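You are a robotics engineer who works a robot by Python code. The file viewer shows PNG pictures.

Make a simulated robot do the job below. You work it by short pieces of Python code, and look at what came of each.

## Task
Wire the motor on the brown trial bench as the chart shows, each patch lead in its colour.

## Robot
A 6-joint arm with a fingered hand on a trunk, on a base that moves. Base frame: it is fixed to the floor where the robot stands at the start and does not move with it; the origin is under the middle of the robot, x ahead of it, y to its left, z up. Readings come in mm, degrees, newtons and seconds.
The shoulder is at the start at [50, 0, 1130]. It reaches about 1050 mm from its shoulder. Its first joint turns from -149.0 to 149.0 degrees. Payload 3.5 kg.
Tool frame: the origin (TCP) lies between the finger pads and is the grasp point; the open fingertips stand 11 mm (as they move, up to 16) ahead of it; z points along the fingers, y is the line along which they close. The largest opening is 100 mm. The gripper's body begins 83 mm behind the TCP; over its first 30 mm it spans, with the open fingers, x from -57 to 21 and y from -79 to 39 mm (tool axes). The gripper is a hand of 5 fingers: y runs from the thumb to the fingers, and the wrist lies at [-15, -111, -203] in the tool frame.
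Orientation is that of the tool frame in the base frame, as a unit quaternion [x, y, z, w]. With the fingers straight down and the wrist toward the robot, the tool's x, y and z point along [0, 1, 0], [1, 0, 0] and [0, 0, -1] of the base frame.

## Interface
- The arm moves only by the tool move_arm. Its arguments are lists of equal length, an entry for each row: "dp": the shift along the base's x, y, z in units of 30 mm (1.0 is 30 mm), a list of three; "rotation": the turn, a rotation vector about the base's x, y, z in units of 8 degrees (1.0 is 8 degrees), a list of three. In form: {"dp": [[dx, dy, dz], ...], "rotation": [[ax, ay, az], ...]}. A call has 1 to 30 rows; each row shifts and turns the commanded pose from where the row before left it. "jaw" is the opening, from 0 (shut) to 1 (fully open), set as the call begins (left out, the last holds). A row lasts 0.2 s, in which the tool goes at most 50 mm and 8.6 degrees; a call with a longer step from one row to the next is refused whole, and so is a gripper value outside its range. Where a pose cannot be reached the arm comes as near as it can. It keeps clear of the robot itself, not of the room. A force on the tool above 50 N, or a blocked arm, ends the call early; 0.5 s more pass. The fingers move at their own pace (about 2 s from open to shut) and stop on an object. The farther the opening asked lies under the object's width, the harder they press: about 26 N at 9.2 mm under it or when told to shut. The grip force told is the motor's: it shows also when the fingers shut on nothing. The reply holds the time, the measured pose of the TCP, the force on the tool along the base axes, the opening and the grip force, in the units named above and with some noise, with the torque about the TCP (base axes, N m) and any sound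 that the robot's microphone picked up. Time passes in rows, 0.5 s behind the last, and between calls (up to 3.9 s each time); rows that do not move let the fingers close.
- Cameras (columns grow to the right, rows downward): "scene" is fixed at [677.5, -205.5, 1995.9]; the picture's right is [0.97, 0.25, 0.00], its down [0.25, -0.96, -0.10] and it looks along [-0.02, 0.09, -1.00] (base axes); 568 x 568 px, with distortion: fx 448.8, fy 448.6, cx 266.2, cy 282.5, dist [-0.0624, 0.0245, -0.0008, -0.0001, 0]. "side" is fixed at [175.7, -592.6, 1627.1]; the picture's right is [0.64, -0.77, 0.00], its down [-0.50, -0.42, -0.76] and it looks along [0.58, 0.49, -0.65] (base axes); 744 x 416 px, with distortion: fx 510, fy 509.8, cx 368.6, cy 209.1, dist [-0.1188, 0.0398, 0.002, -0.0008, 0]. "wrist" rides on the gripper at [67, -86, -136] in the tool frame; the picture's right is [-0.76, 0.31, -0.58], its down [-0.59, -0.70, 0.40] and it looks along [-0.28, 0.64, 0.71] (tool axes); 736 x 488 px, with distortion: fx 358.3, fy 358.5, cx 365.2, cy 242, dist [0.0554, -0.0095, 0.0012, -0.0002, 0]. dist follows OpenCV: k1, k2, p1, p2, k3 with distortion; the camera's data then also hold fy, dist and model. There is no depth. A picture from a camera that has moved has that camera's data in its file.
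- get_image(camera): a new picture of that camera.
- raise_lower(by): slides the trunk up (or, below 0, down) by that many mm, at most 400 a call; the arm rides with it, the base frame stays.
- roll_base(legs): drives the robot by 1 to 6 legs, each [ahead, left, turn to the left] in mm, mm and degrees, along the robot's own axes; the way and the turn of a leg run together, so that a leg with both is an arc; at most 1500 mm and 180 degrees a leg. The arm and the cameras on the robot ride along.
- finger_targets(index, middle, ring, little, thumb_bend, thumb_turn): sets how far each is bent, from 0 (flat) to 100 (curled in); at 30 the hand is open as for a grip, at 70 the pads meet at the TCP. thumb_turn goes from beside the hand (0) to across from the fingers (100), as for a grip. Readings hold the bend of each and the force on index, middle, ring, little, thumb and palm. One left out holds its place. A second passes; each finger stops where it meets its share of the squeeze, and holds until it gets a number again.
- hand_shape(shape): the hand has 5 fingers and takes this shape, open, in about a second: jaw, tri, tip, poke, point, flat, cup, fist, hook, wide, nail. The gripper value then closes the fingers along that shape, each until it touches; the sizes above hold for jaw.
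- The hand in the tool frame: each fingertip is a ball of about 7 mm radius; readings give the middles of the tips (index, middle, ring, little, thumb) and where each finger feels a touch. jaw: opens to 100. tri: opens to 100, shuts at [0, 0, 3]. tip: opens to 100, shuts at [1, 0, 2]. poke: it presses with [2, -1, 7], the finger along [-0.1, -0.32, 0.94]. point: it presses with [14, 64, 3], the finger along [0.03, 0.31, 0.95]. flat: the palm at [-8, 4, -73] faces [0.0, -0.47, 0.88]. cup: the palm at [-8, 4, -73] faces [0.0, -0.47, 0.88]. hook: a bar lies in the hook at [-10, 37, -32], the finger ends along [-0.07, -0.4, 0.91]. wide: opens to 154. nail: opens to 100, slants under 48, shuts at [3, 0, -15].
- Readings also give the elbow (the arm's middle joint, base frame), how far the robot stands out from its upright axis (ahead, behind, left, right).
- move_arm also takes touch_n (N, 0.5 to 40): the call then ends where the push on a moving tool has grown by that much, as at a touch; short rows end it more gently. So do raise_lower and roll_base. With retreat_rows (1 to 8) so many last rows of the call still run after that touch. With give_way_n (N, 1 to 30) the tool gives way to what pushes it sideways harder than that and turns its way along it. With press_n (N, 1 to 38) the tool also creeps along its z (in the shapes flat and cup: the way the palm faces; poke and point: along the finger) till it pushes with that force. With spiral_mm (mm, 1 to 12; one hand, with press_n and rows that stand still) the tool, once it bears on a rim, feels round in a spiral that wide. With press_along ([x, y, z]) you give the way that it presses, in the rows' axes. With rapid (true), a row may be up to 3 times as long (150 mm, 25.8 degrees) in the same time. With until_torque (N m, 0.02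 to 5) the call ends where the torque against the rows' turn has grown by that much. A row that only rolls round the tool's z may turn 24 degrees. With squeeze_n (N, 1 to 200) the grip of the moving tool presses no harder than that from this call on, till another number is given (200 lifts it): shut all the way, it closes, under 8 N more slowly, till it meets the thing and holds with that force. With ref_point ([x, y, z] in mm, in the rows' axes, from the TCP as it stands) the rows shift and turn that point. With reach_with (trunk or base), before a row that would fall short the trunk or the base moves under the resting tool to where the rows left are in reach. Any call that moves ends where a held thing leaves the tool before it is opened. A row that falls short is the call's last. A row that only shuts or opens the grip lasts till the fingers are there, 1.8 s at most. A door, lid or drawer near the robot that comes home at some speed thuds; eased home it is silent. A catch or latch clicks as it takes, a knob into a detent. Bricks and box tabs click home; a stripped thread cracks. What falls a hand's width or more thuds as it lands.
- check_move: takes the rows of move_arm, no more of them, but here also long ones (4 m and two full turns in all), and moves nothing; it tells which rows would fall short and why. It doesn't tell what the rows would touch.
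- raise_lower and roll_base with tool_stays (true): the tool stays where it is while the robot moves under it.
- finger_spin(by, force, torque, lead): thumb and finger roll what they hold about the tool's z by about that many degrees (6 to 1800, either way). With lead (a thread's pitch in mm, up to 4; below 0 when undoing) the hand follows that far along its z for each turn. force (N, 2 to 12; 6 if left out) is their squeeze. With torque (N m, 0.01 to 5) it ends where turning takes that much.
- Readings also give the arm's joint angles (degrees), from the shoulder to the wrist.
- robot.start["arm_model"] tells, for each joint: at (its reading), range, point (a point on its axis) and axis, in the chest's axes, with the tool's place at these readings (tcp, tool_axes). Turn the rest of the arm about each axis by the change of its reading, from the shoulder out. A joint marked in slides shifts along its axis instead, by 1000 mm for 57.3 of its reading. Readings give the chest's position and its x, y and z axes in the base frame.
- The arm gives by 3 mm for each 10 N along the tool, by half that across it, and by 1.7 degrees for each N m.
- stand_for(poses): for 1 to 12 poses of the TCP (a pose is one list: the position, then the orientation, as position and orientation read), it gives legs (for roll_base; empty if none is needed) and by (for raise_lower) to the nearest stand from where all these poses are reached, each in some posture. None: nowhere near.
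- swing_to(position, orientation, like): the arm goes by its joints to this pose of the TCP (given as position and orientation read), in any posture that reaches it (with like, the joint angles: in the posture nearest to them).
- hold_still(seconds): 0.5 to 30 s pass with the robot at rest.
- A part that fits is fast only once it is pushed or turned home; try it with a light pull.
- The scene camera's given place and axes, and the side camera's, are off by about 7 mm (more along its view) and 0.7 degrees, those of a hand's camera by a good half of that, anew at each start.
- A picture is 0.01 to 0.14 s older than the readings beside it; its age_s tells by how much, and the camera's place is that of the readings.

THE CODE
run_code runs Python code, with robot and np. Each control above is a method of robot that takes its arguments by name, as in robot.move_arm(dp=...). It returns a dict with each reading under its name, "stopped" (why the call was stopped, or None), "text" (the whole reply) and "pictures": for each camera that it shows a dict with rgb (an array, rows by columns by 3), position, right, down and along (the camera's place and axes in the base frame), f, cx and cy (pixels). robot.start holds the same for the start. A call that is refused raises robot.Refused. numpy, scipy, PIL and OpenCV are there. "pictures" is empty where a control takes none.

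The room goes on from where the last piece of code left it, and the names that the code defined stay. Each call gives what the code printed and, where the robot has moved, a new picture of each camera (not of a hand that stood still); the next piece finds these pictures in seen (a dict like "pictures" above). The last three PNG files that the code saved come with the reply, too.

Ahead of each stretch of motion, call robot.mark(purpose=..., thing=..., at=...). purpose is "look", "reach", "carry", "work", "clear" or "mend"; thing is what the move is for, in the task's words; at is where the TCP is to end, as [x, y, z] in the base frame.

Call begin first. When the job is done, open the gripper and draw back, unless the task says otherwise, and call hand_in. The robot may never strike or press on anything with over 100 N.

Request:
begin()

```text
The code runs in /workdir/runs/start0.
clock: 0.0
position: [655.1, 349.7, 1172.5]
orientation: [0.707, 0.708, 0.0, 0.0]
ft_force: [-0.4, 1.4, 0.6]
moment: [0.0, 0.03, -0.03]
gripper_width: 100.0
finger_force: 0.0
shape: jaw
bend: [30.0, 30.0, 30.0, 30.0, 30.0, 98.0]
finger forces: [0.0, 0.1, 0.1, 0.1, 0.0, 0.1]
fingertips: [[6.1, 55.2, 0.2], [-11.3, 56.9, 3.9], [-27.6, 56.4, -0.1], [-42.8, 53.5, -20.7], [0.6, -57.4, 3.6]]
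joint angles: [-33.9, 112.4, 0.0, 9.5, -19.9, -80.9, 31.5]
elbow: [464.6, 279.1, 1336.7]
trunk travel left (down, up): [-625.0, 85.0]
robot x, y, heading: [2.5, -0.3, 0.1]
stands out: [726.0, 310.0, 434.0, 310.0]
chest position: [-1.0, 0.9, 1130.7]
chest axes: [[1.0, 0.0, 0.0007], [0.0, 1.0, -0.0014], [-0.0007, 0.0014, 1.0]]
at 0 s; pictures: scene, wrist, side
```

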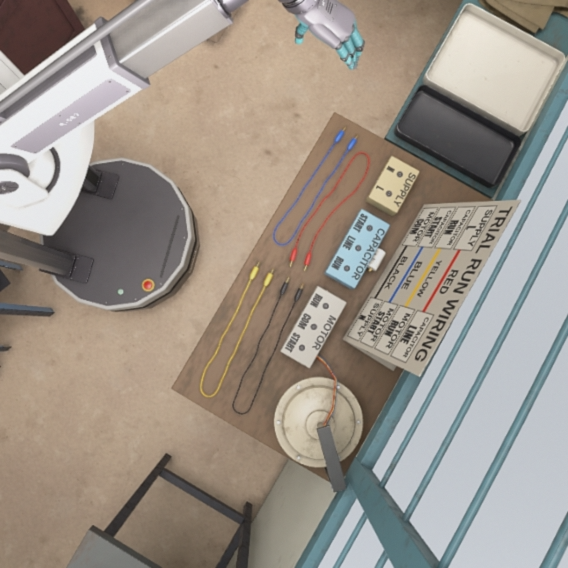

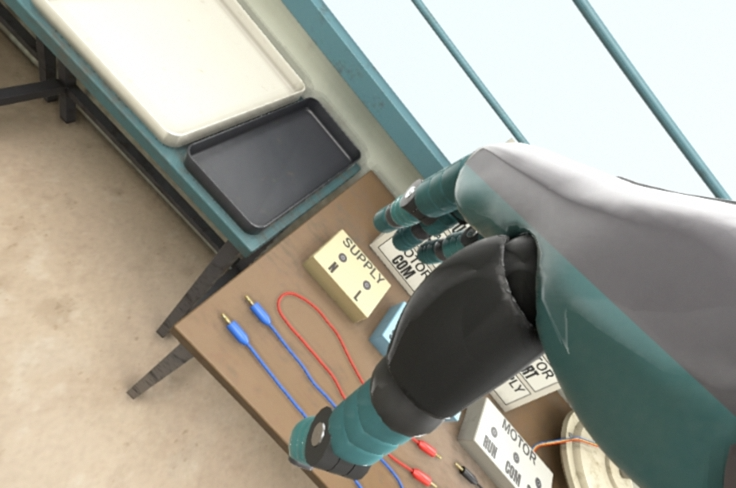

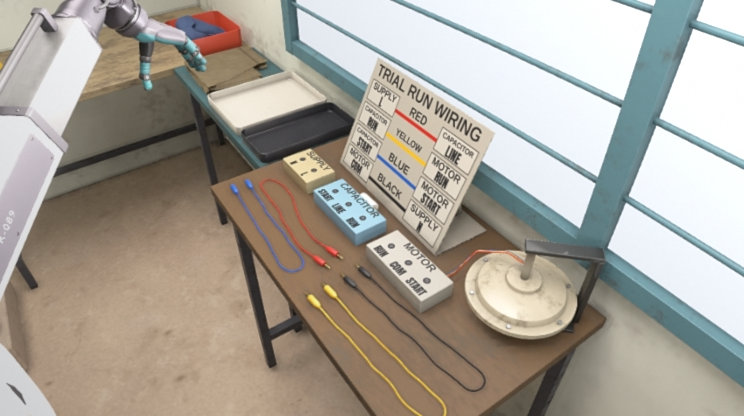

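```python
import cv2, json
from PIL import Image
S=robot.start
print(S.keys())
for k,v in S.items():
    if k not in('pictures',): print(k, v)
for n,p in S['pictures'].items():
    print(n,{k:(v if k!='rgb' else v.shape) for k,v in p.items()})
def crop(p,x0,y0,x1,y1,s,name):
    im=Image.fromarray(p['rgb'][y0:y1,x0:x1]).resize((int((x1-x0)*s),int((y1-y0)*s)),Image.BICUBIC); im.save(name)
crop(S['pictures']['side'],320,40,520,270,5,'a.png')
crop(S['pictures']['scene'],160,100,530,480,3,'b.png')
crop(S['pictures']['side'],200,130,480,340,4.5,'c.png')
```

```text
dict_keys(['stopped', 'text', 'clock', 'position', 'orientation', 'ft_force', 'moment', 'gripper_width', 'finger_force', 'shape', 'bend', 'finger forces', 'fingertips', 'joint angles', 'elbow', 'trunk travel left (down, up)', 'robot x, y, heading', 'stands out', 'chest position', 'chest axes', 'pictures', 'arm_model'])
stopped None
text clock: 0.0
position: [655.1, 349.7, 1172.5]
orientation: [0.707, 0.708, 0.0, 0.0]
ft_force: [-0.4, 1.4, 0.6]
moment: [0.0, 0.03, -0.03]
gripper_width: 100.0
finger_force: 0.0
shape: jaw
bend: [30.0, 30.0, 30.0, 30.0, 30.0, 98.0]
finger forces: [0.0, 0.1, 0.1, 0.1, 0.0, 0.1]
fingertips: [[6.1, 55.2, 0.2], [-11.3, 56.9, 3.9], [-27.6, 56.4, -0.1], [-42.8, 53.5, -20.7], [0.6, -57.4, 3.6]]
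joint angles: [-33.9, 112.4, 0.0, 9.5, -19.9, -80.9, 31.5]
elbow: [464.6, 279.1, 1336.7]
trunk travel left (down, up): [-625.0, 85.0]
robot x, y, heading: [2.5, -0.3, 0.1]
stands out: [726.0, 310.0, 434.0, 310.0]
chest position: [-1.0, 0.9, 1130.7]
chest axes: [[1.0, 0.0, 0.0007], [0.0, 1.0, -0.0014], [-0.0007, 0.0014, 1.0]]
clock 0.0
position [655.1, 349.7, 1172.5]
orientation [0.707, 0.708, 0.0, 0.0]
ft_force [-0.4, 1.4, 0.6]
moment [0.0, 0.03, -0.03]
gripper_width 100.0
finger_force 0.0
shape jaw
bend [30.0, 30.0, 30.0, 30.0, 30.0, 98.0]
finger forces [0.0, 0.1, 0.1, 0.1, 0.0, 0.1]
fingertips [[6.1, 55.2, 0.2], [-11.3, 56.9, 3.9], [-27.6, 56.4, -0.1], [-42.8, 53.5, -20.7], [0.6, -57.4, 3.6]]
joint angles [-33.9, 112.4, 0.0, 9.5, -19.9, -80.9, 31.5]
elbow [464.6, 279.1, 1336.7]
trunk travel left (down, up) [-625.0, 85.0]
robot x, y, heading [2.5, -0.3, 0.1]
stands out [726.0, 310.0, 434.0, 310.0]
chest position [-1.0, 0.9, 1130.7]
chest axes [[1.0, 0.0, 0.0007], [0.0, 1.0, -0.0014], [-0.0007, 0.0014, 1.0]]
arm_model {'at': [-33.92, 112.4, 0.0, 9.45, -19.86, -80.94, 31.5], 'range': [[-147.0, 147.0], [38.0, 138.0], [0.0, 0.0], [0.0, 19.0], [-164.0, 164.0], [-115.0, 115.0], [-172.0, 172.0]], 'point': [[50.7, -1.4, -129.7], [50.8, -1.6, 0.3], [327.1, 183.9, 137.5], [469.1, 279.3, 208.1], [469.1, 279.3, 208.1], [545.8, 330.8, 246.2], [584.9, 330.9, 194.3]], 'axis': [[-0.0007, 0.0014, -1.0], [0.558, -0.8299, -0.0016], [0.0, 0.0, 0.0], [0.7675, 0.5153, 0.3813], [0.7675, 0.5153, 0.3813], [0.4175, -0.8532, 0.3126], [0.6012, 0.0014, -0.7991]], 'slides': [False, False, False, True, False, False, False], 'tcp': [656.9, 346.1, 43.2], 'tool_axes': [[0.0, 1.0, 0.0018], [1.0, 0.0, -0.0008], [-0.0008, 0.0018, -1.0]]}
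scene {'position': array([ 677.5, -205.5, 1995.9]), 'right': array([0.9674, 0.2531, 0.    ]), 'down': array([ 0.252, -0.963, -0.096]), 'along': array([-0.0243,  0.0929, -0.9954]), 'f': 448.8, 'cx': 266.2, 'cy': 282.5, 'fy': 448.6, 'dist': array([-0.0624,  0.0245, -0.0008, -0.0001,  0.    ]), 'model': 'radial', 'age_s': 0.019, 'rgb': (568, 568, 3)}
wrist {'position': array([ 568.6,  415.7, 1308.1]), 'right': array([ 0.3061, -0.7566,  0.5779]), 'down': array([-0.7013, -0.5897, -0.4005]), 'along': array([ 0.6438, -0.2827, -0.7111]), 'f': 358.3, 'cx': 365.2, 'cy': 242.0, 'fy': 358.5, 'dist': array([ 0.0554, -0.0095,  0.0012, -0.0002,  0.    ]), 'model': 'radial', 'age_s': 0.047, 'rgb': (488, 736, 3)}
side {'position': array([ 175.7, -592.6, 1627.1]), 'right': array([ 0.6427, -0.7661,  0.    ]), 'down': array([-0.4958, -0.4159, -0.7624]), 'along': array([ 0.5841,  0.49  , -0.6471]), 'f': 510.0, 'cx': 368.6, 'cy': 209.1, 'fy': 509.8, 'dist': array([-0.1188,  0.0398,  0.002 , -0.0008,  0.    ]), 'model': 'radial', 'age_s': 0.04, 'rgb': (416, 744, 3)}
at 0 s; pictures: a.png, b.png, c.png
```

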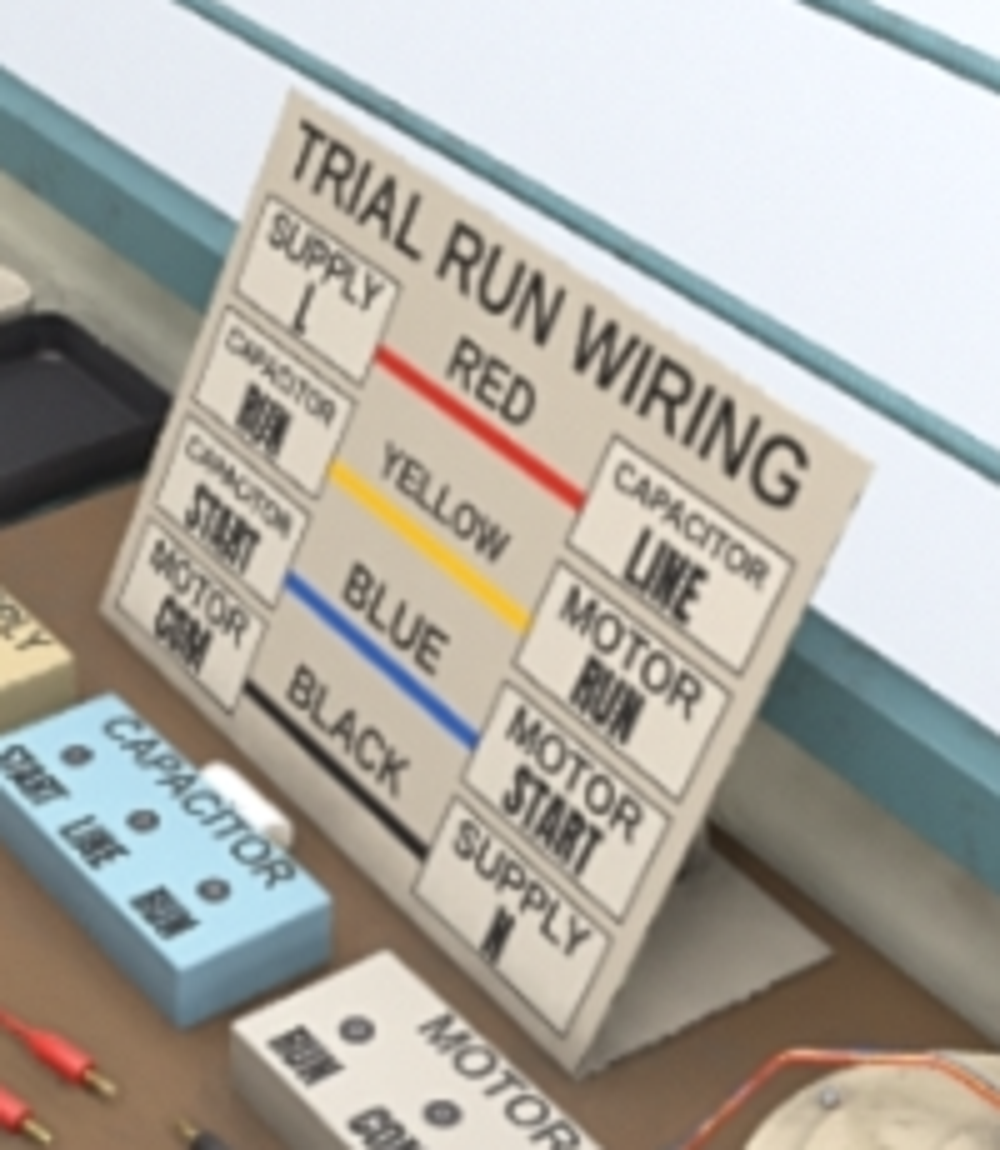

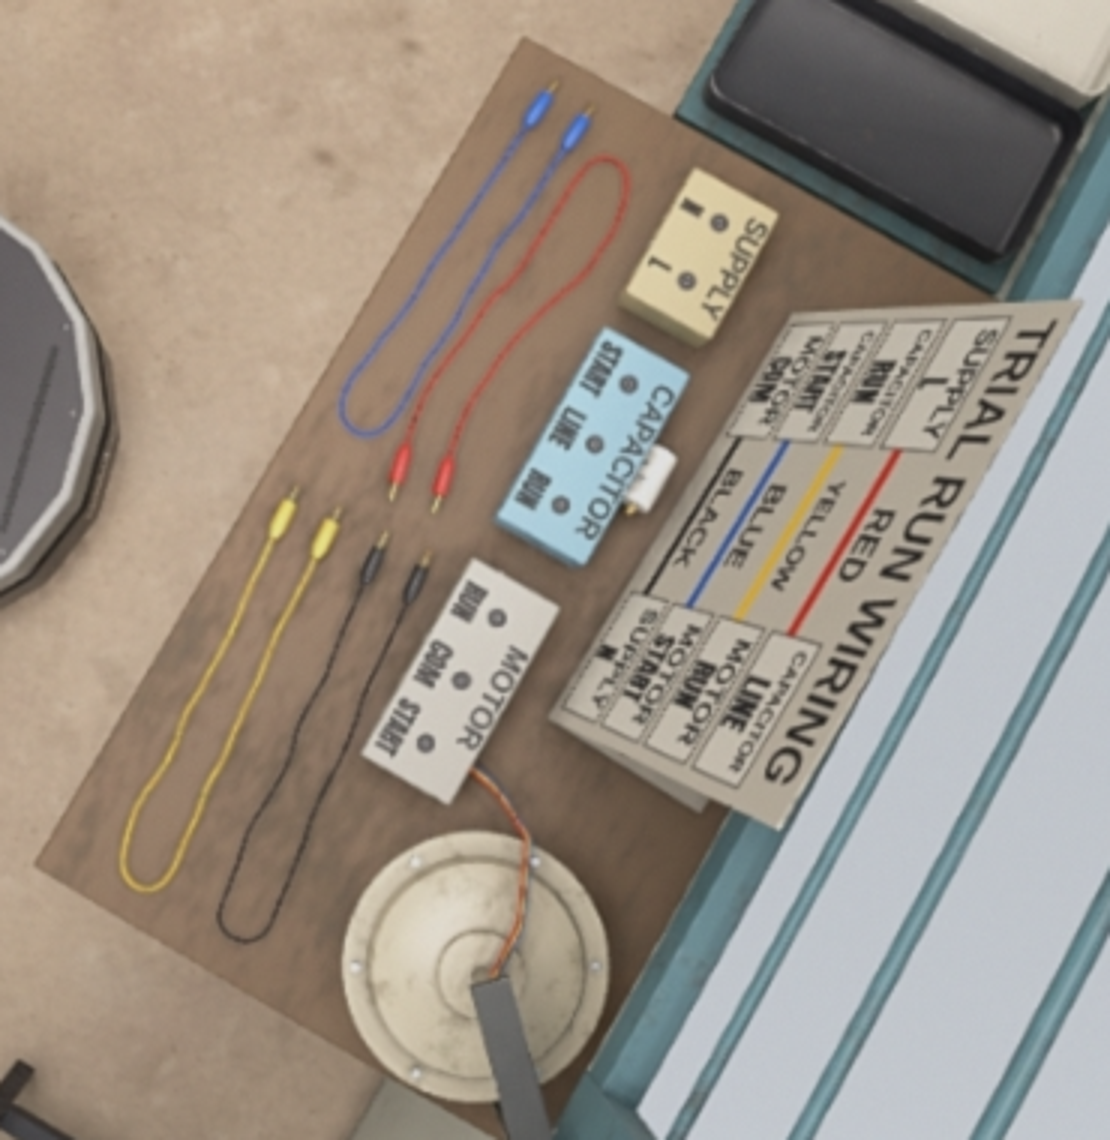

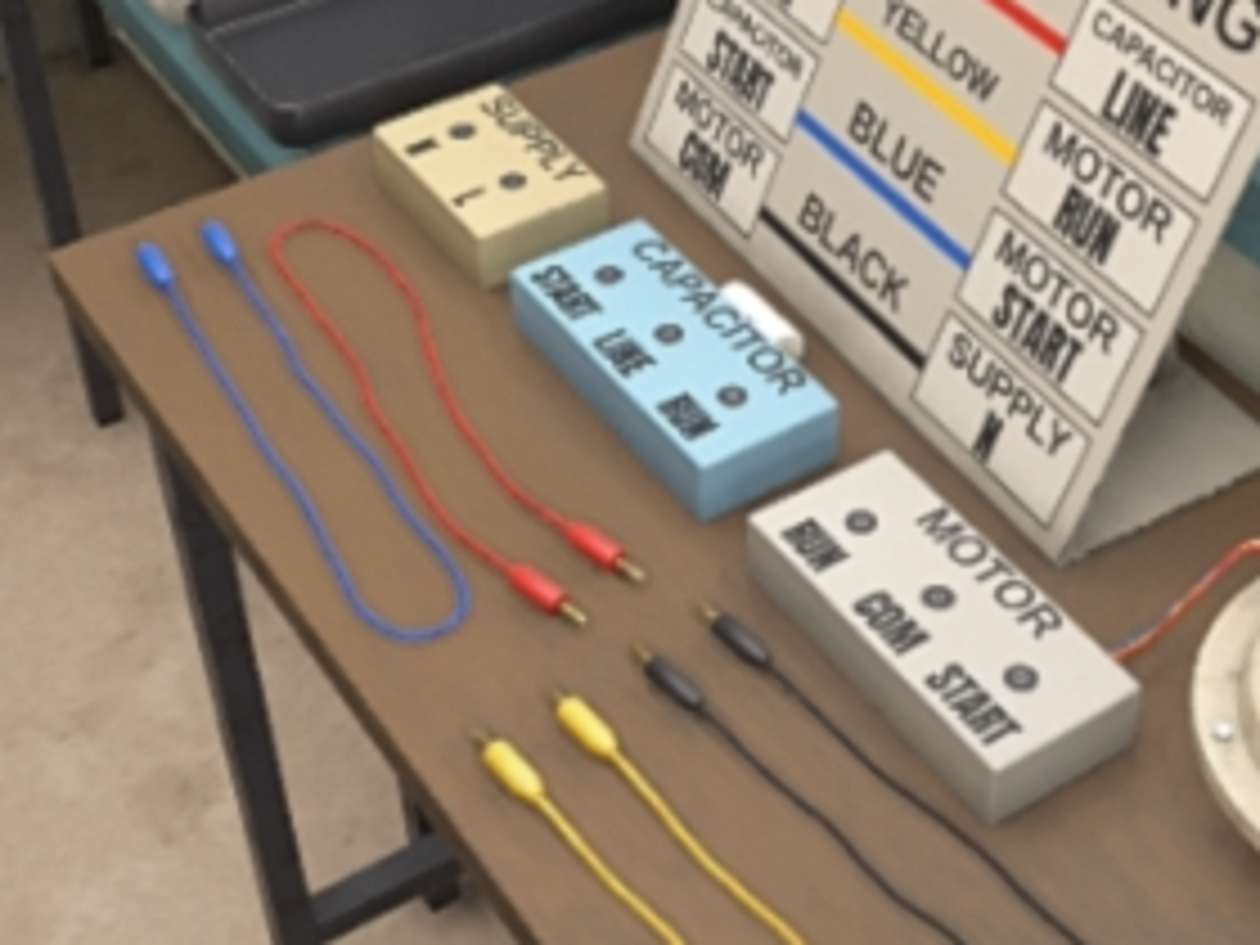

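```python
from scipy.spatial.transform import Rotation as Rot
from scipy.optimize import least_squares
np.set_printoptions(precision=2,suppress=True,linewidth=160)
def grab(cam,n=6):
    ps=[robot.get_image(camera=cam) for _ in range(n)]
    p=dict(ps[-1]['pictures'][cam])
    p['rgb']=np.mean([q['pictures'][cam]['rgb'].astype(float) for q in ps],0).round().astype(np.uint8)
    for k in('position','right','down','along'):
        p[k]=np.mean([q['pictures'][cam][k] for q in ps],0)
    p['read']=ps[-1]
    return p
r=robot.get_image(camera='scene'); print(r.keys()); print(r['text'])
P0={c:grab(c,8) for c in('scene','side','wrist')}
def cropg(p,x0,y0,x1,y1,s,name,step=10,marks=()):
    x0,y0,x1,y1=[int(v) for v in (x0,y0,x1,y1)]
    H,W=p['rgb'].shape[:2]
    x0=max(x0,0);y0=max(y0,0);x1=min(x1,W);y1=min(y1,H)
    im=cv2.resize(p['rgb'][y0:y1,x0:x1],None,fx=s,fy=s,interpolation=cv2.INTER_CUBIC)
    im=np.ascontiguousarray(im)
    if step:
        for x in range((x0//step+1)*step,x1,step):
            X=int((x-x0+.5)*s); cv2.line(im,(X,0),(X,8),(0,255,0),1); cv2.putText(im,str(x),(X-12,20),0,.35,(0,255,0),1)
        for y in range((y0//step+1)*step,y1,step):
            Y=int((y-y0+.5)*s); cv2.line(im,(0,Y),(8,Y),(0,255,0),1); cv2.putText(im,str(y),(10,Y+4),0,.35,(0,255,0),1)
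    for m in marks:
        cv2.drawMarker(im,(int((m[0]-x0+.5)*s),int((m[1]-y0+.5)*s)),(255,0,255),cv2.MARKER_CROSS,9,1)
    if name: Image.fromarray(im).save(name)
    return im
cropg(P0['scene'],240,105,430,375,5,'a.png')
cropg(P0['side'],200,135,470,330,5,'b.png')
cropg(P0['wrist'],160,160,580,488,3,'c.png',20)
```

```text
dict_keys(['stopped', 'text', 'taken', 'pictures'])
taken
at 0 s; pictures: a.png, b.png, c.png
```

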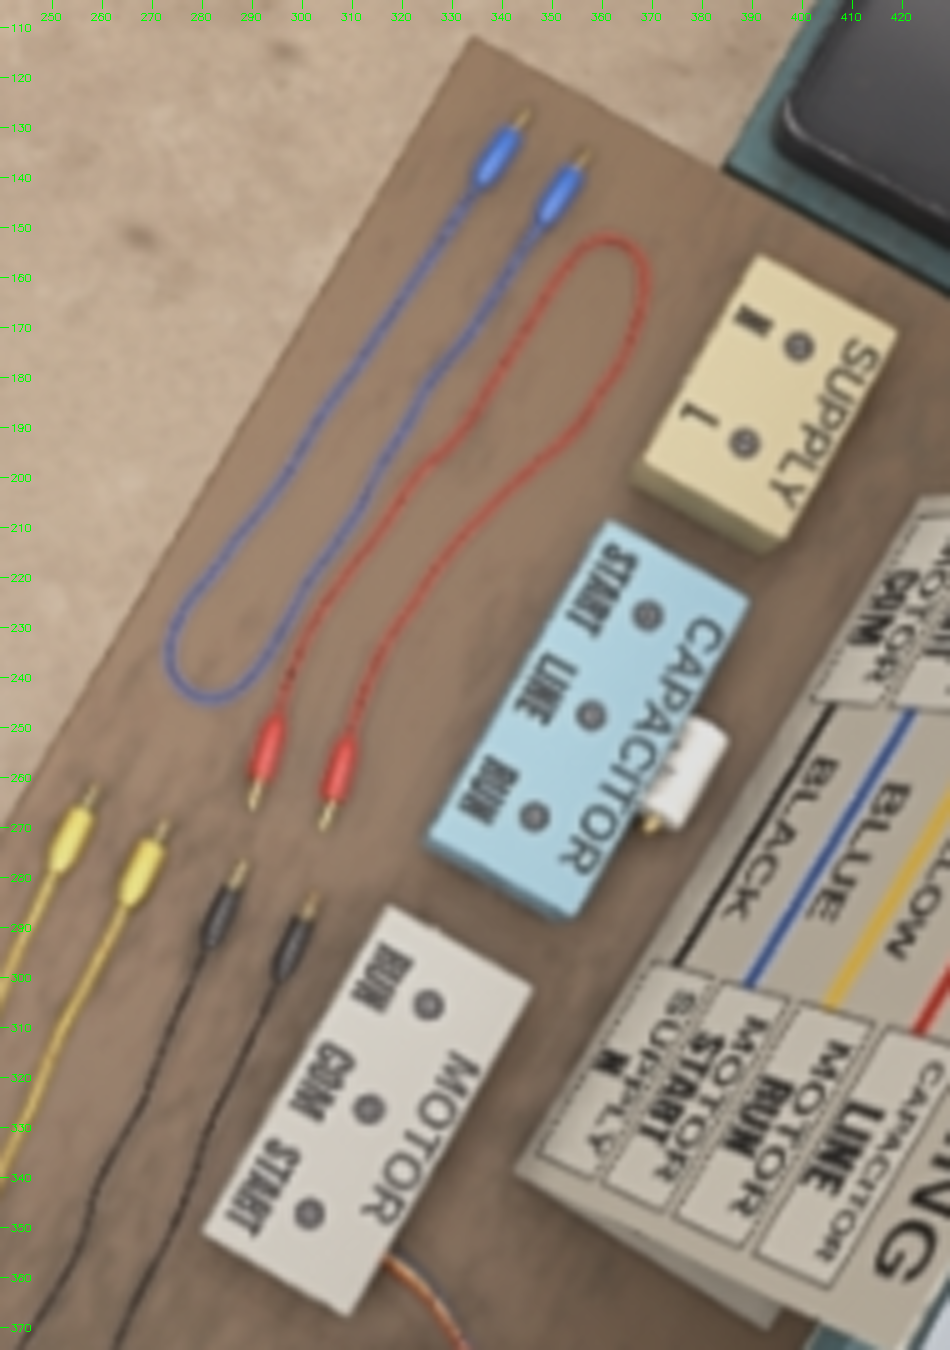

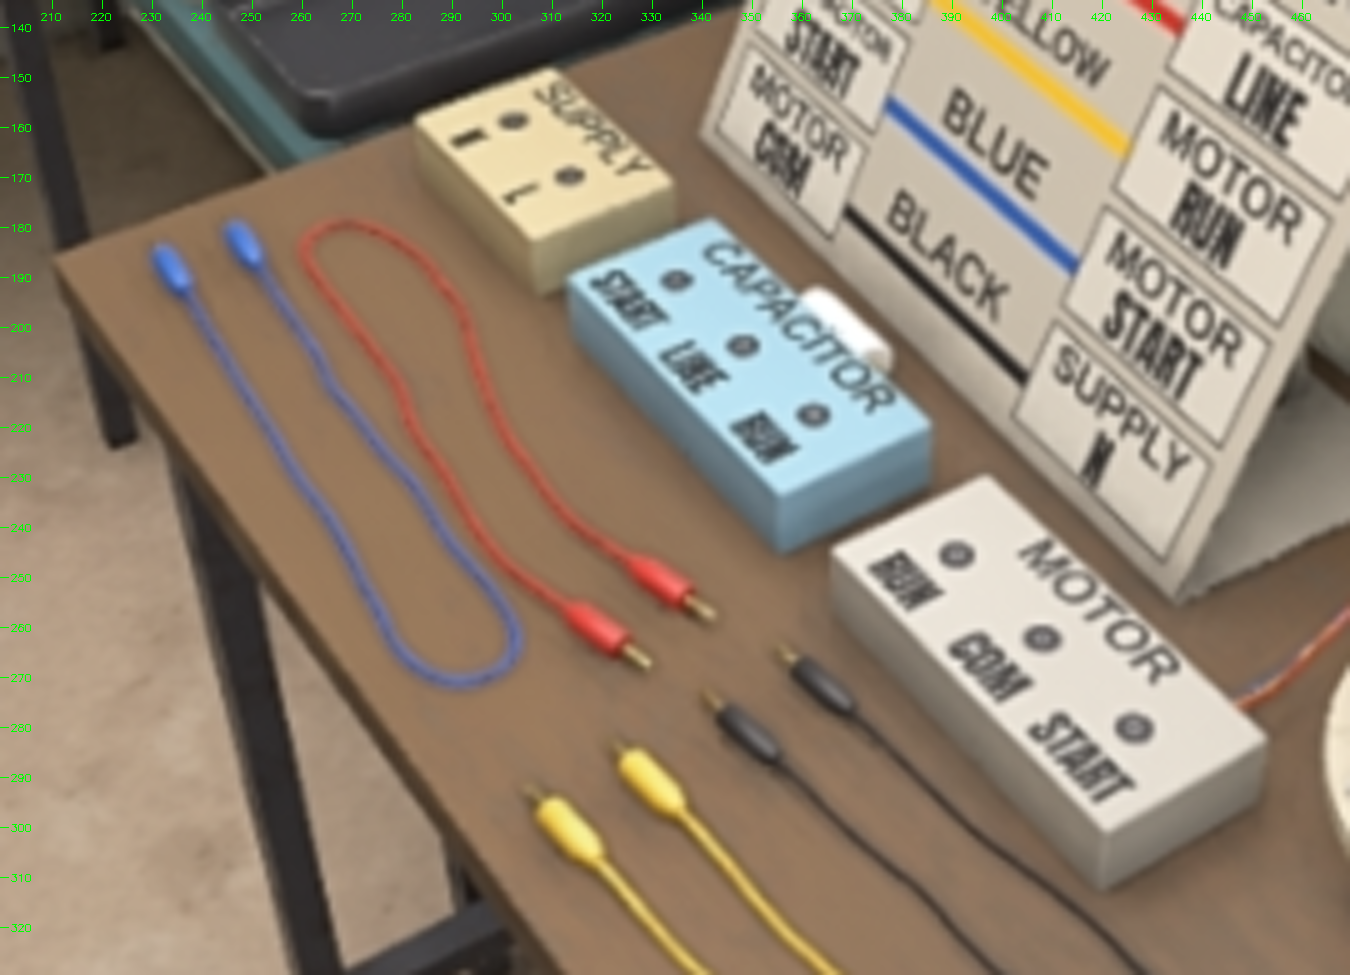

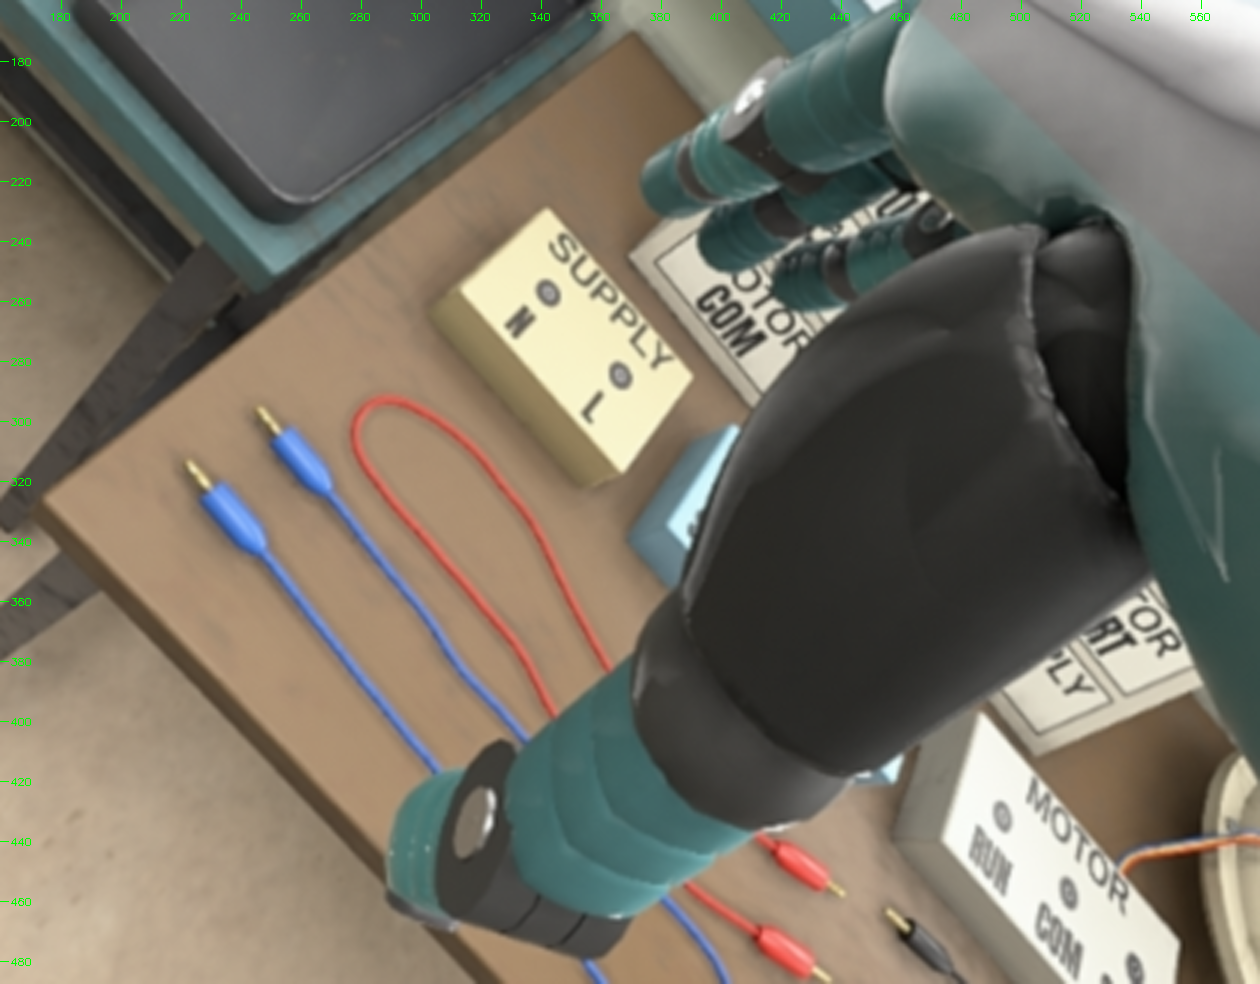

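```python
def camR(p): return np.array([p['right'],p['down'],p['along']],float)
def proj(p,X):
    X=np.atleast_2d(X); c=(X-p['position'])@camR(p).T
    x=c[:,0]/c[:,2]; y=c[:,1]/c[:,2]; k1,k2,p1,p2,k3=p['dist']; r2=x*x+y*y
    d=1+k1*r2+k2*r2*r2+k3*r2**3
    xd=x*d+2*p1*x*y+p2*(r2+2*x*x); yd=y*d+p1*(r2+2*y*y)+2*p2*x*y
    return np.c_[p['f']*xd+p['cx'],p['fy']*yd+p['cy']].squeeze()
def ray(p,uv):
    K=np.array([[p['f'],0,p['cx']],[0,p['fy'],p['cy']],[0,0,1]])
    n=cv2.undistortPoints(np.array([[uv]],float),K,np.array(p['dist'],float)).ravel()
    d=np.array([n[0],n[1],1])@camR(p); return d/np.linalg.norm(d)
def onz(p,uv,z):
    d=ray(p,uv); return p['position']+d*(z-p['position'][2])/d[2]
def tri(obs):
    A=np.zeros((3,3));b=np.zeros(3)
    for p,uv in obs:
        d=ray(p,uv); M=np.eye(3)-np.outer(d,d); A+=M; b+=M@p['position']
    X=np.linalg.solve(A,b); return X,[np.round(proj(p,X)-uv,1) for p,uv in obs]
sc=lambda X,Y:np.array([X/5+240-.5,Y/5+105-.5])
sd=lambda X,Y:np.array([X/5+200-.5,Y/5+135-.5])
wr=lambda X,Y:np.array([X/3+160-.5,Y/3+160-.5])
F={
'SN':(sc(798,346),sd(513,121),wr(548,293)),
'SL':(sc(744,442),sd(570,176),wr(620,375)),
'CS':(sc(648,615),sd(676,281),None),
'CL':(sc(591,716),sd(742,346),None),
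'CR':(sc(534,817),sd(813,415),None),
'MR':(sc(428,1005),sd(956,555),wr(1002,816)),
'MC':(sc(369,1109),sd(1042,638),wr(1068,892)),
'MS':(sc(310,1214),sd(1133,728),wr(1135,968)),
'tab1':(sc(473,36),sd(55,262),wr(42,497)),
'S_a':(sc(759,253),sd(415,117),wr(459,290)),
'S_b':(sc(899,330),sd(551,67),wr(547,208)),
'S_c':(sc(786,540),sd(674,182),wr(693,376)),
'S_d':(sc(642,464),sd(535,238),wr(623,471)),
'C_a':(sc(609,518),sd(568,277),None),
'C_b':(sc(751,598),sd(712,217),None),
'C_c':(sc(574,916),sd(931,424),None),
'C_d':(sc(426,836),sd(781,494),None),
'M_a':(sc(388,904),sd(832,549),wr(942,838)),
'M_b':(sc(535,987),sd(986,475),wr(980,712)),
'M_c':(sc(348,1317),sd(1267,737),wr(1180,943)),
'M_d':(sc(201,1232),sd(1106,833),None),
'b1tip':(sc(527,110),None,wr(190,462)),
'b2tip':(sc(587,150),None,wr(260,408)),
'b1':(sc(498,155),sd(171,268),wr(233,518)),
'b2':(sc(560,194),sd(243,243),wr(302,460)),
'r1tip':(sc(253,808),sd(650,665),wr(829,981)),
'r2tip':(sc(324,829),sd(714,615),wr(844,894)),
'r1':(sc(267,748),sd(596,627),wr(785,951)),
'r2':(sc(339,768),sd(660,580),wr(802,866)),
'k1tip':(sc(243,862),sd(706,695),None),
'k2tip':(sc(314,897),sd(781,648),wr(888,911)),
'k1':(sc(220,918),sd(749,733),None),
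'k2':(sc(291,950),sd(823,686),wr(928,946)),
'y1':(sc(70,840),sd(570,829),None),
'y2':(sc(141,872),sd(652,781),None),
'y1tip':(sc(95,786),sd(529,789),None),
'y2tip':(sc(165,820),sd(614,742),None),
}
cams=['scene','side','wrist']
for k,v in F.items():
    X,res=tri([(P0[c],u) for c,u in zip(cams,v) if u is not None]); print(k,X,*res)
```

```text
SN [917.34 264.   856.65] [0.3 1.6] [-1.  -0.9] [-0.9  0.5]
SL [901.29 205.59 856.69] [0.4 1.7] [-1.1 -1. ] [-1.   0.6]
CS [874.12 105.89 851.55] [0.5 1. ] [-1.2 -0.1]
CL [857.22  46.65 852.29] [0.4 0.9] [-1.  -0.1]
CR [840.83 -12.02 852.68] [0.4 0.8] [-1.  -0.1]
MR [ 810.94 -120.48  856.36] [0.4 1. ] [-0.5 -1.1] [-1.   1.2]
MC [ 795.07 -178.81  856.22] [0.5 1. ] [-0.5 -1. ] [-0.9  1.4]
MS [ 779.02 -237.3   856.4 ] [0.5 0.9] [-0.2 -1.2] [-1.   1.7]
tab1 [713.02 408.4  811.86] [0.4 2.1] [-1.5 -0.8] [-1.4 -0.1]
S_a [886.24 308.17 855.73] [0.3 1.8] [-1.3 -0.7] [-0.7 -0.1]
S_b [967.47 286.44 855.82] [0.2 1.7] [-1.2 -0.8] [-0.8  0.1]
S_c [933.55 161.07 855.39] [0.  1.4] [-0.8 -0.9] [-0.9  0.3]
S_d [852.88 182.05 855.13] [0.7 1.2] [-1.1 -0.7] [-0.7  1. ]
C_a [843.14 150.87 850.21] [0.6 1.2] [-1.5 -0.2]
C_b [924.67 128.45 850.97] [0.5 1.1] [-1.3 -0.1]
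C_c [873.11 -56.06 850.24] [0.3 0.8] [-0.9 -0.1]
C_d [789.55 -36.42 854.33] [0.5 1. ] [-1.3 -0.1]
M_a [779.64 -75.94 855.51] [0.7 1.3] [-0.8 -1.1] [-1.   1.5]
M_b [861.04 -98.07 854.72] [0.  1.1] [-0.6 -1. ] [-1.   0.5]
M_c [ 809.71 -282.    855.78] [0.3 0.7] [-0.1 -1. ] [-0.8  1.2]
M_d [ 727.57 -259.64  852.1 ] [0.2 0.6] [-0.9 -0. ]
b1tip [748.05 368.43 834.54] [-0. -0.] [ 0.  -0.1]
b2tip [785.4  355.89 832.76] [ 0.1 -0.1] [-0.   0.3]
b1 [740.64 339.77 824.69] [0.1 1.5] [-1.1 -0.6] [-0.8 -0.5]
b2 [778.59 326.98 824.98] [0.1 1.5] [-1.  -0.7] [-0.9 -0.1]
r1tip [699.71 -41.18 823.44] [0.1 1.2] [-0.7 -1. ] [-1.1  0.5]
r2tip [739.15 -42.45 824.  ] [0.3 1.2] [-0.7 -1. ] [-1.   0.8]
r1 [699.85  -8.55 825.05] [0.4 1.2] [-0.8 -1. ] [-1.1  1.2]
r2 [739.07  -9.72 825.19] [0.3 1.4] [-0.9 -1.1] [-1.2  0.9]
k1tip [702.76 -68.87 818.42] [0.5 1. ] [-1.4 -0.1]
k2tip [743.9  -77.56 822.28] [0.7 1. ] [-0.7 -0.7] [-0.7  1.5]
k1 [697.55 -99.9  820.97] [0.3 0.5] [-0.8 -0.1]
k2 [ 738.47 -107.43  824.07] [0.5 0.8] [-0.2 -1. ] [-0.9  1.7]
y1 [610.93 -80.16 823.12] [0.3 0.5] [-0.8 -0.1]
y2 [651.44 -87.14 821.86] [0.3 0.6] [-0.9 -0.1]
y1tip [616.71 -49.2  819.28] [0.4 0.8] [-1.2 -0.1]
y2tip [657.44 -57.87 819.53] [0.5 1. ] [-1.4 -0.1]
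at 0 s; pictures: none, as the robot has not moved
```

```python
def pose(r): return np.array(r['position'],float),Rot.from_quat(r['orientation']).as_matrix()
p,R=pose(S)
tips=np.array(S['fingertips'])@R.T+p
cropg(P0['scene'],250,0,390,90,8,'a.png',marks=proj(P0['scene'],tips))
cropg(P0['side'],70,0,230,110,7,'b.png',marks=proj(P0['side'],tips))
cropg(P0['wrist'],0,0,736,488,1.7,'c.png',50,marks=proj(P0['wrist'],tips))
for k,(a,b) in {'ch_bl':((421,204),(339.7,160.5)),'ch_br':((342.5,338.5),(435.5,255)),'ch_tl':((520.5,200),(378,57.5)),'ch_tr':((419.5,376),(494.5,133))}.items():
    print(k,tri([(P0['scene'],np.array(a)),(P0['side'],np.array(b))]))
print(onz(P0['scene'],(172,387.5),815))
```

```text
ch_bl (array([1000.26,  208.94,  828.55]), [array([0.8, 1.7]), array([-1.9, -0.2])])
ch_br (array([ 881.63, -190.45,  814.4 ]), [array([0.5, 1.3]), array([-1.7, -0. ])])
ch_tl (array([1130.35,  180.48, 1091.46]), [array([0.5, 1.2]), array([-1.1, -0.1])])
ch_tr (array([1001.52, -226.8 , 1090.36]), [array([0.2, 0.6]), array([-0.7,  0. ])])
[ 481.16 -422.97  815.  ]
at 0 s; pictures: a.png, b.png, c.png
```

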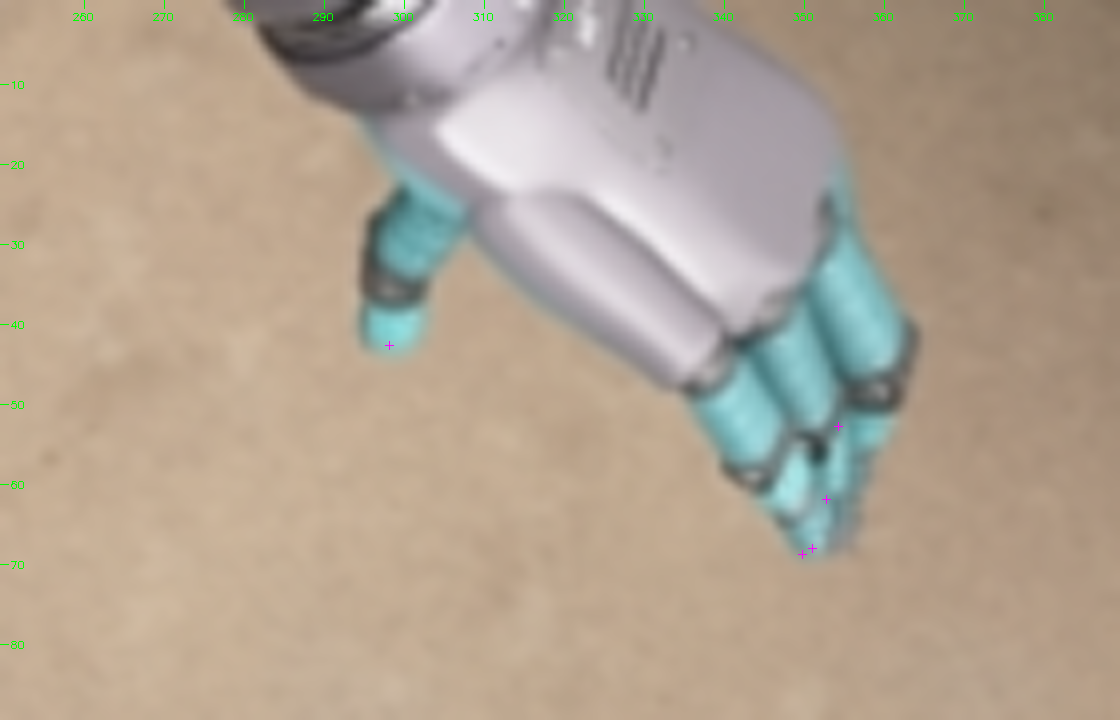

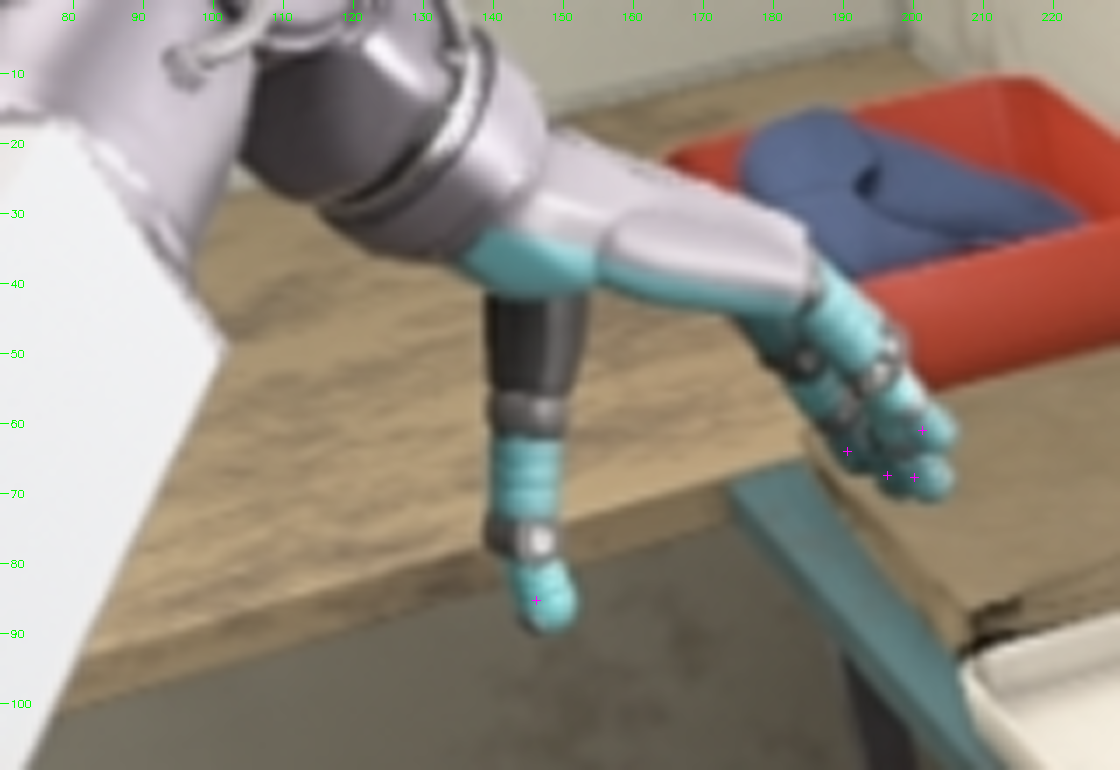

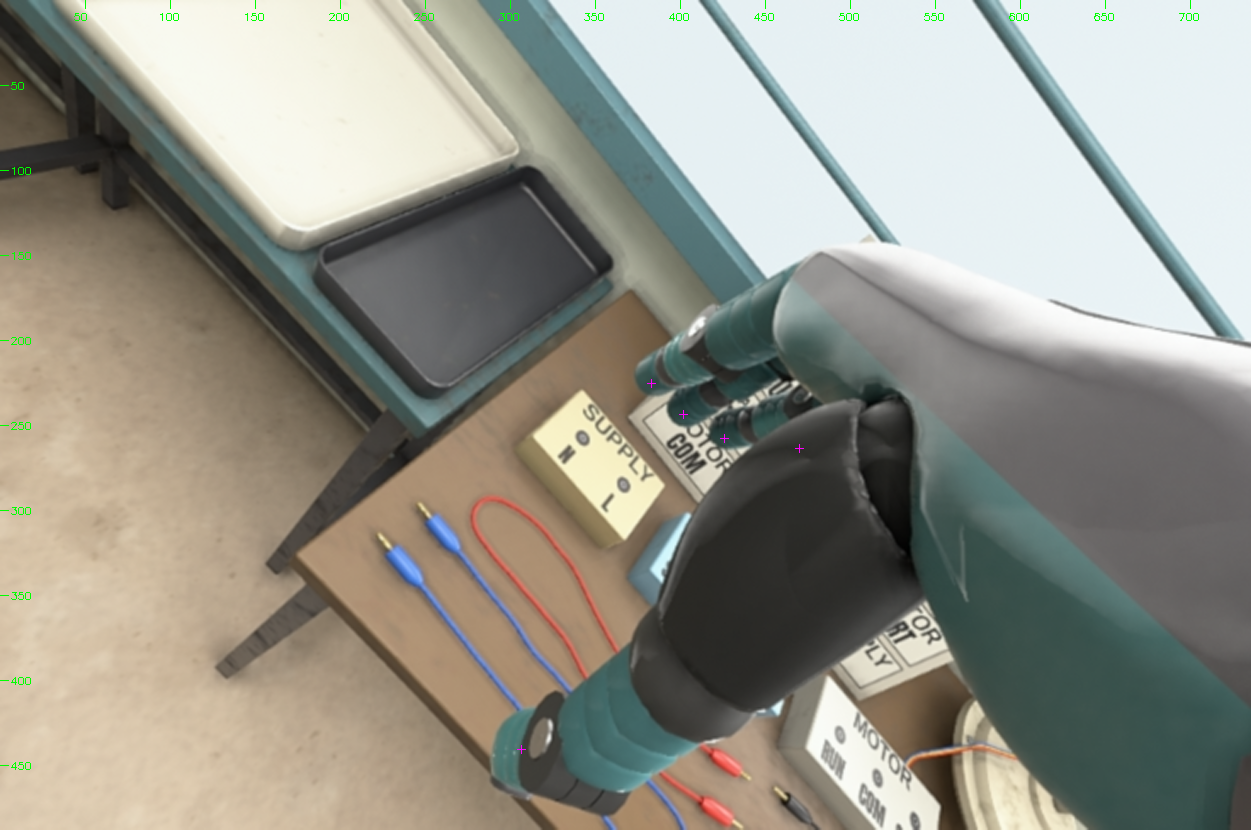

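```python
robot.mark(purpose='reach',thing='patch lead plug',at=[655,350,1172])
r=robot.hand_shape(shape='tip'); print(r['text'])
P1={c:grab(c,4) for c in('scene','side','wrist')}
p,R=pose(r)
tips=np.array(r['fingertips'])@R.T+p
cropg(P1['scene'],250,0,390,90,8,'a.png',marks=proj(P1['scene'],tips))
cropg(P1['side'],70,0,230,110,7,'b.png',marks=proj(P1['side'],tips))
cropg(P1['wrist'],0,0,736,488,1.7,'c.png',50,marks=proj(P1['wrist'],tips))
```

```text
clock: 0.9
position: [655.4, 350.2, 1172.3]
orientation: [0.707, 0.708, 0.0, 0.001]
ft_force: [-0.8, 0.7, -0.3]
moment: [-0.02, -0.04, 0.03]
gripper_width: 99.8
finger_force: 0.0
shape: tip
bend: [30.0, 89.0, 90.0, 91.0, 29.0, 98.0]
finger forces: [0.0, 0.1, 0.0, 0.1, 0.1, 0.0]
fingertips: [[1.1, 54.7, -0.5], [-8.4, -11.2, -29.3], [-24.5, -15.1, -35.3], [-34.4, -13.3, -41.1], [0.6, -57.4, 3.6]]
joint angles: [-34.0, 112.4, 0.0, 9.5, -20.0, -80.9, 31.5]
elbow: [467.6, 280.7, 1339.9]
trunk travel left (down, up): [-625.0, 85.0]
robot x, y, heading: [2.5, -0.3, 0.1]
stands out: [720.0, 310.0, 435.0, 310.0]
chest position: [-1.0, 0.9, 1130.7]
chest axes: [[1.0, 0.0, 0.0007], [0.0, 1.0, -0.0014], [-0.0007, 0.0014, 1.0]]
at 1 s; pictures: scene, wrist, side, a.png, b.png, c.png
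```

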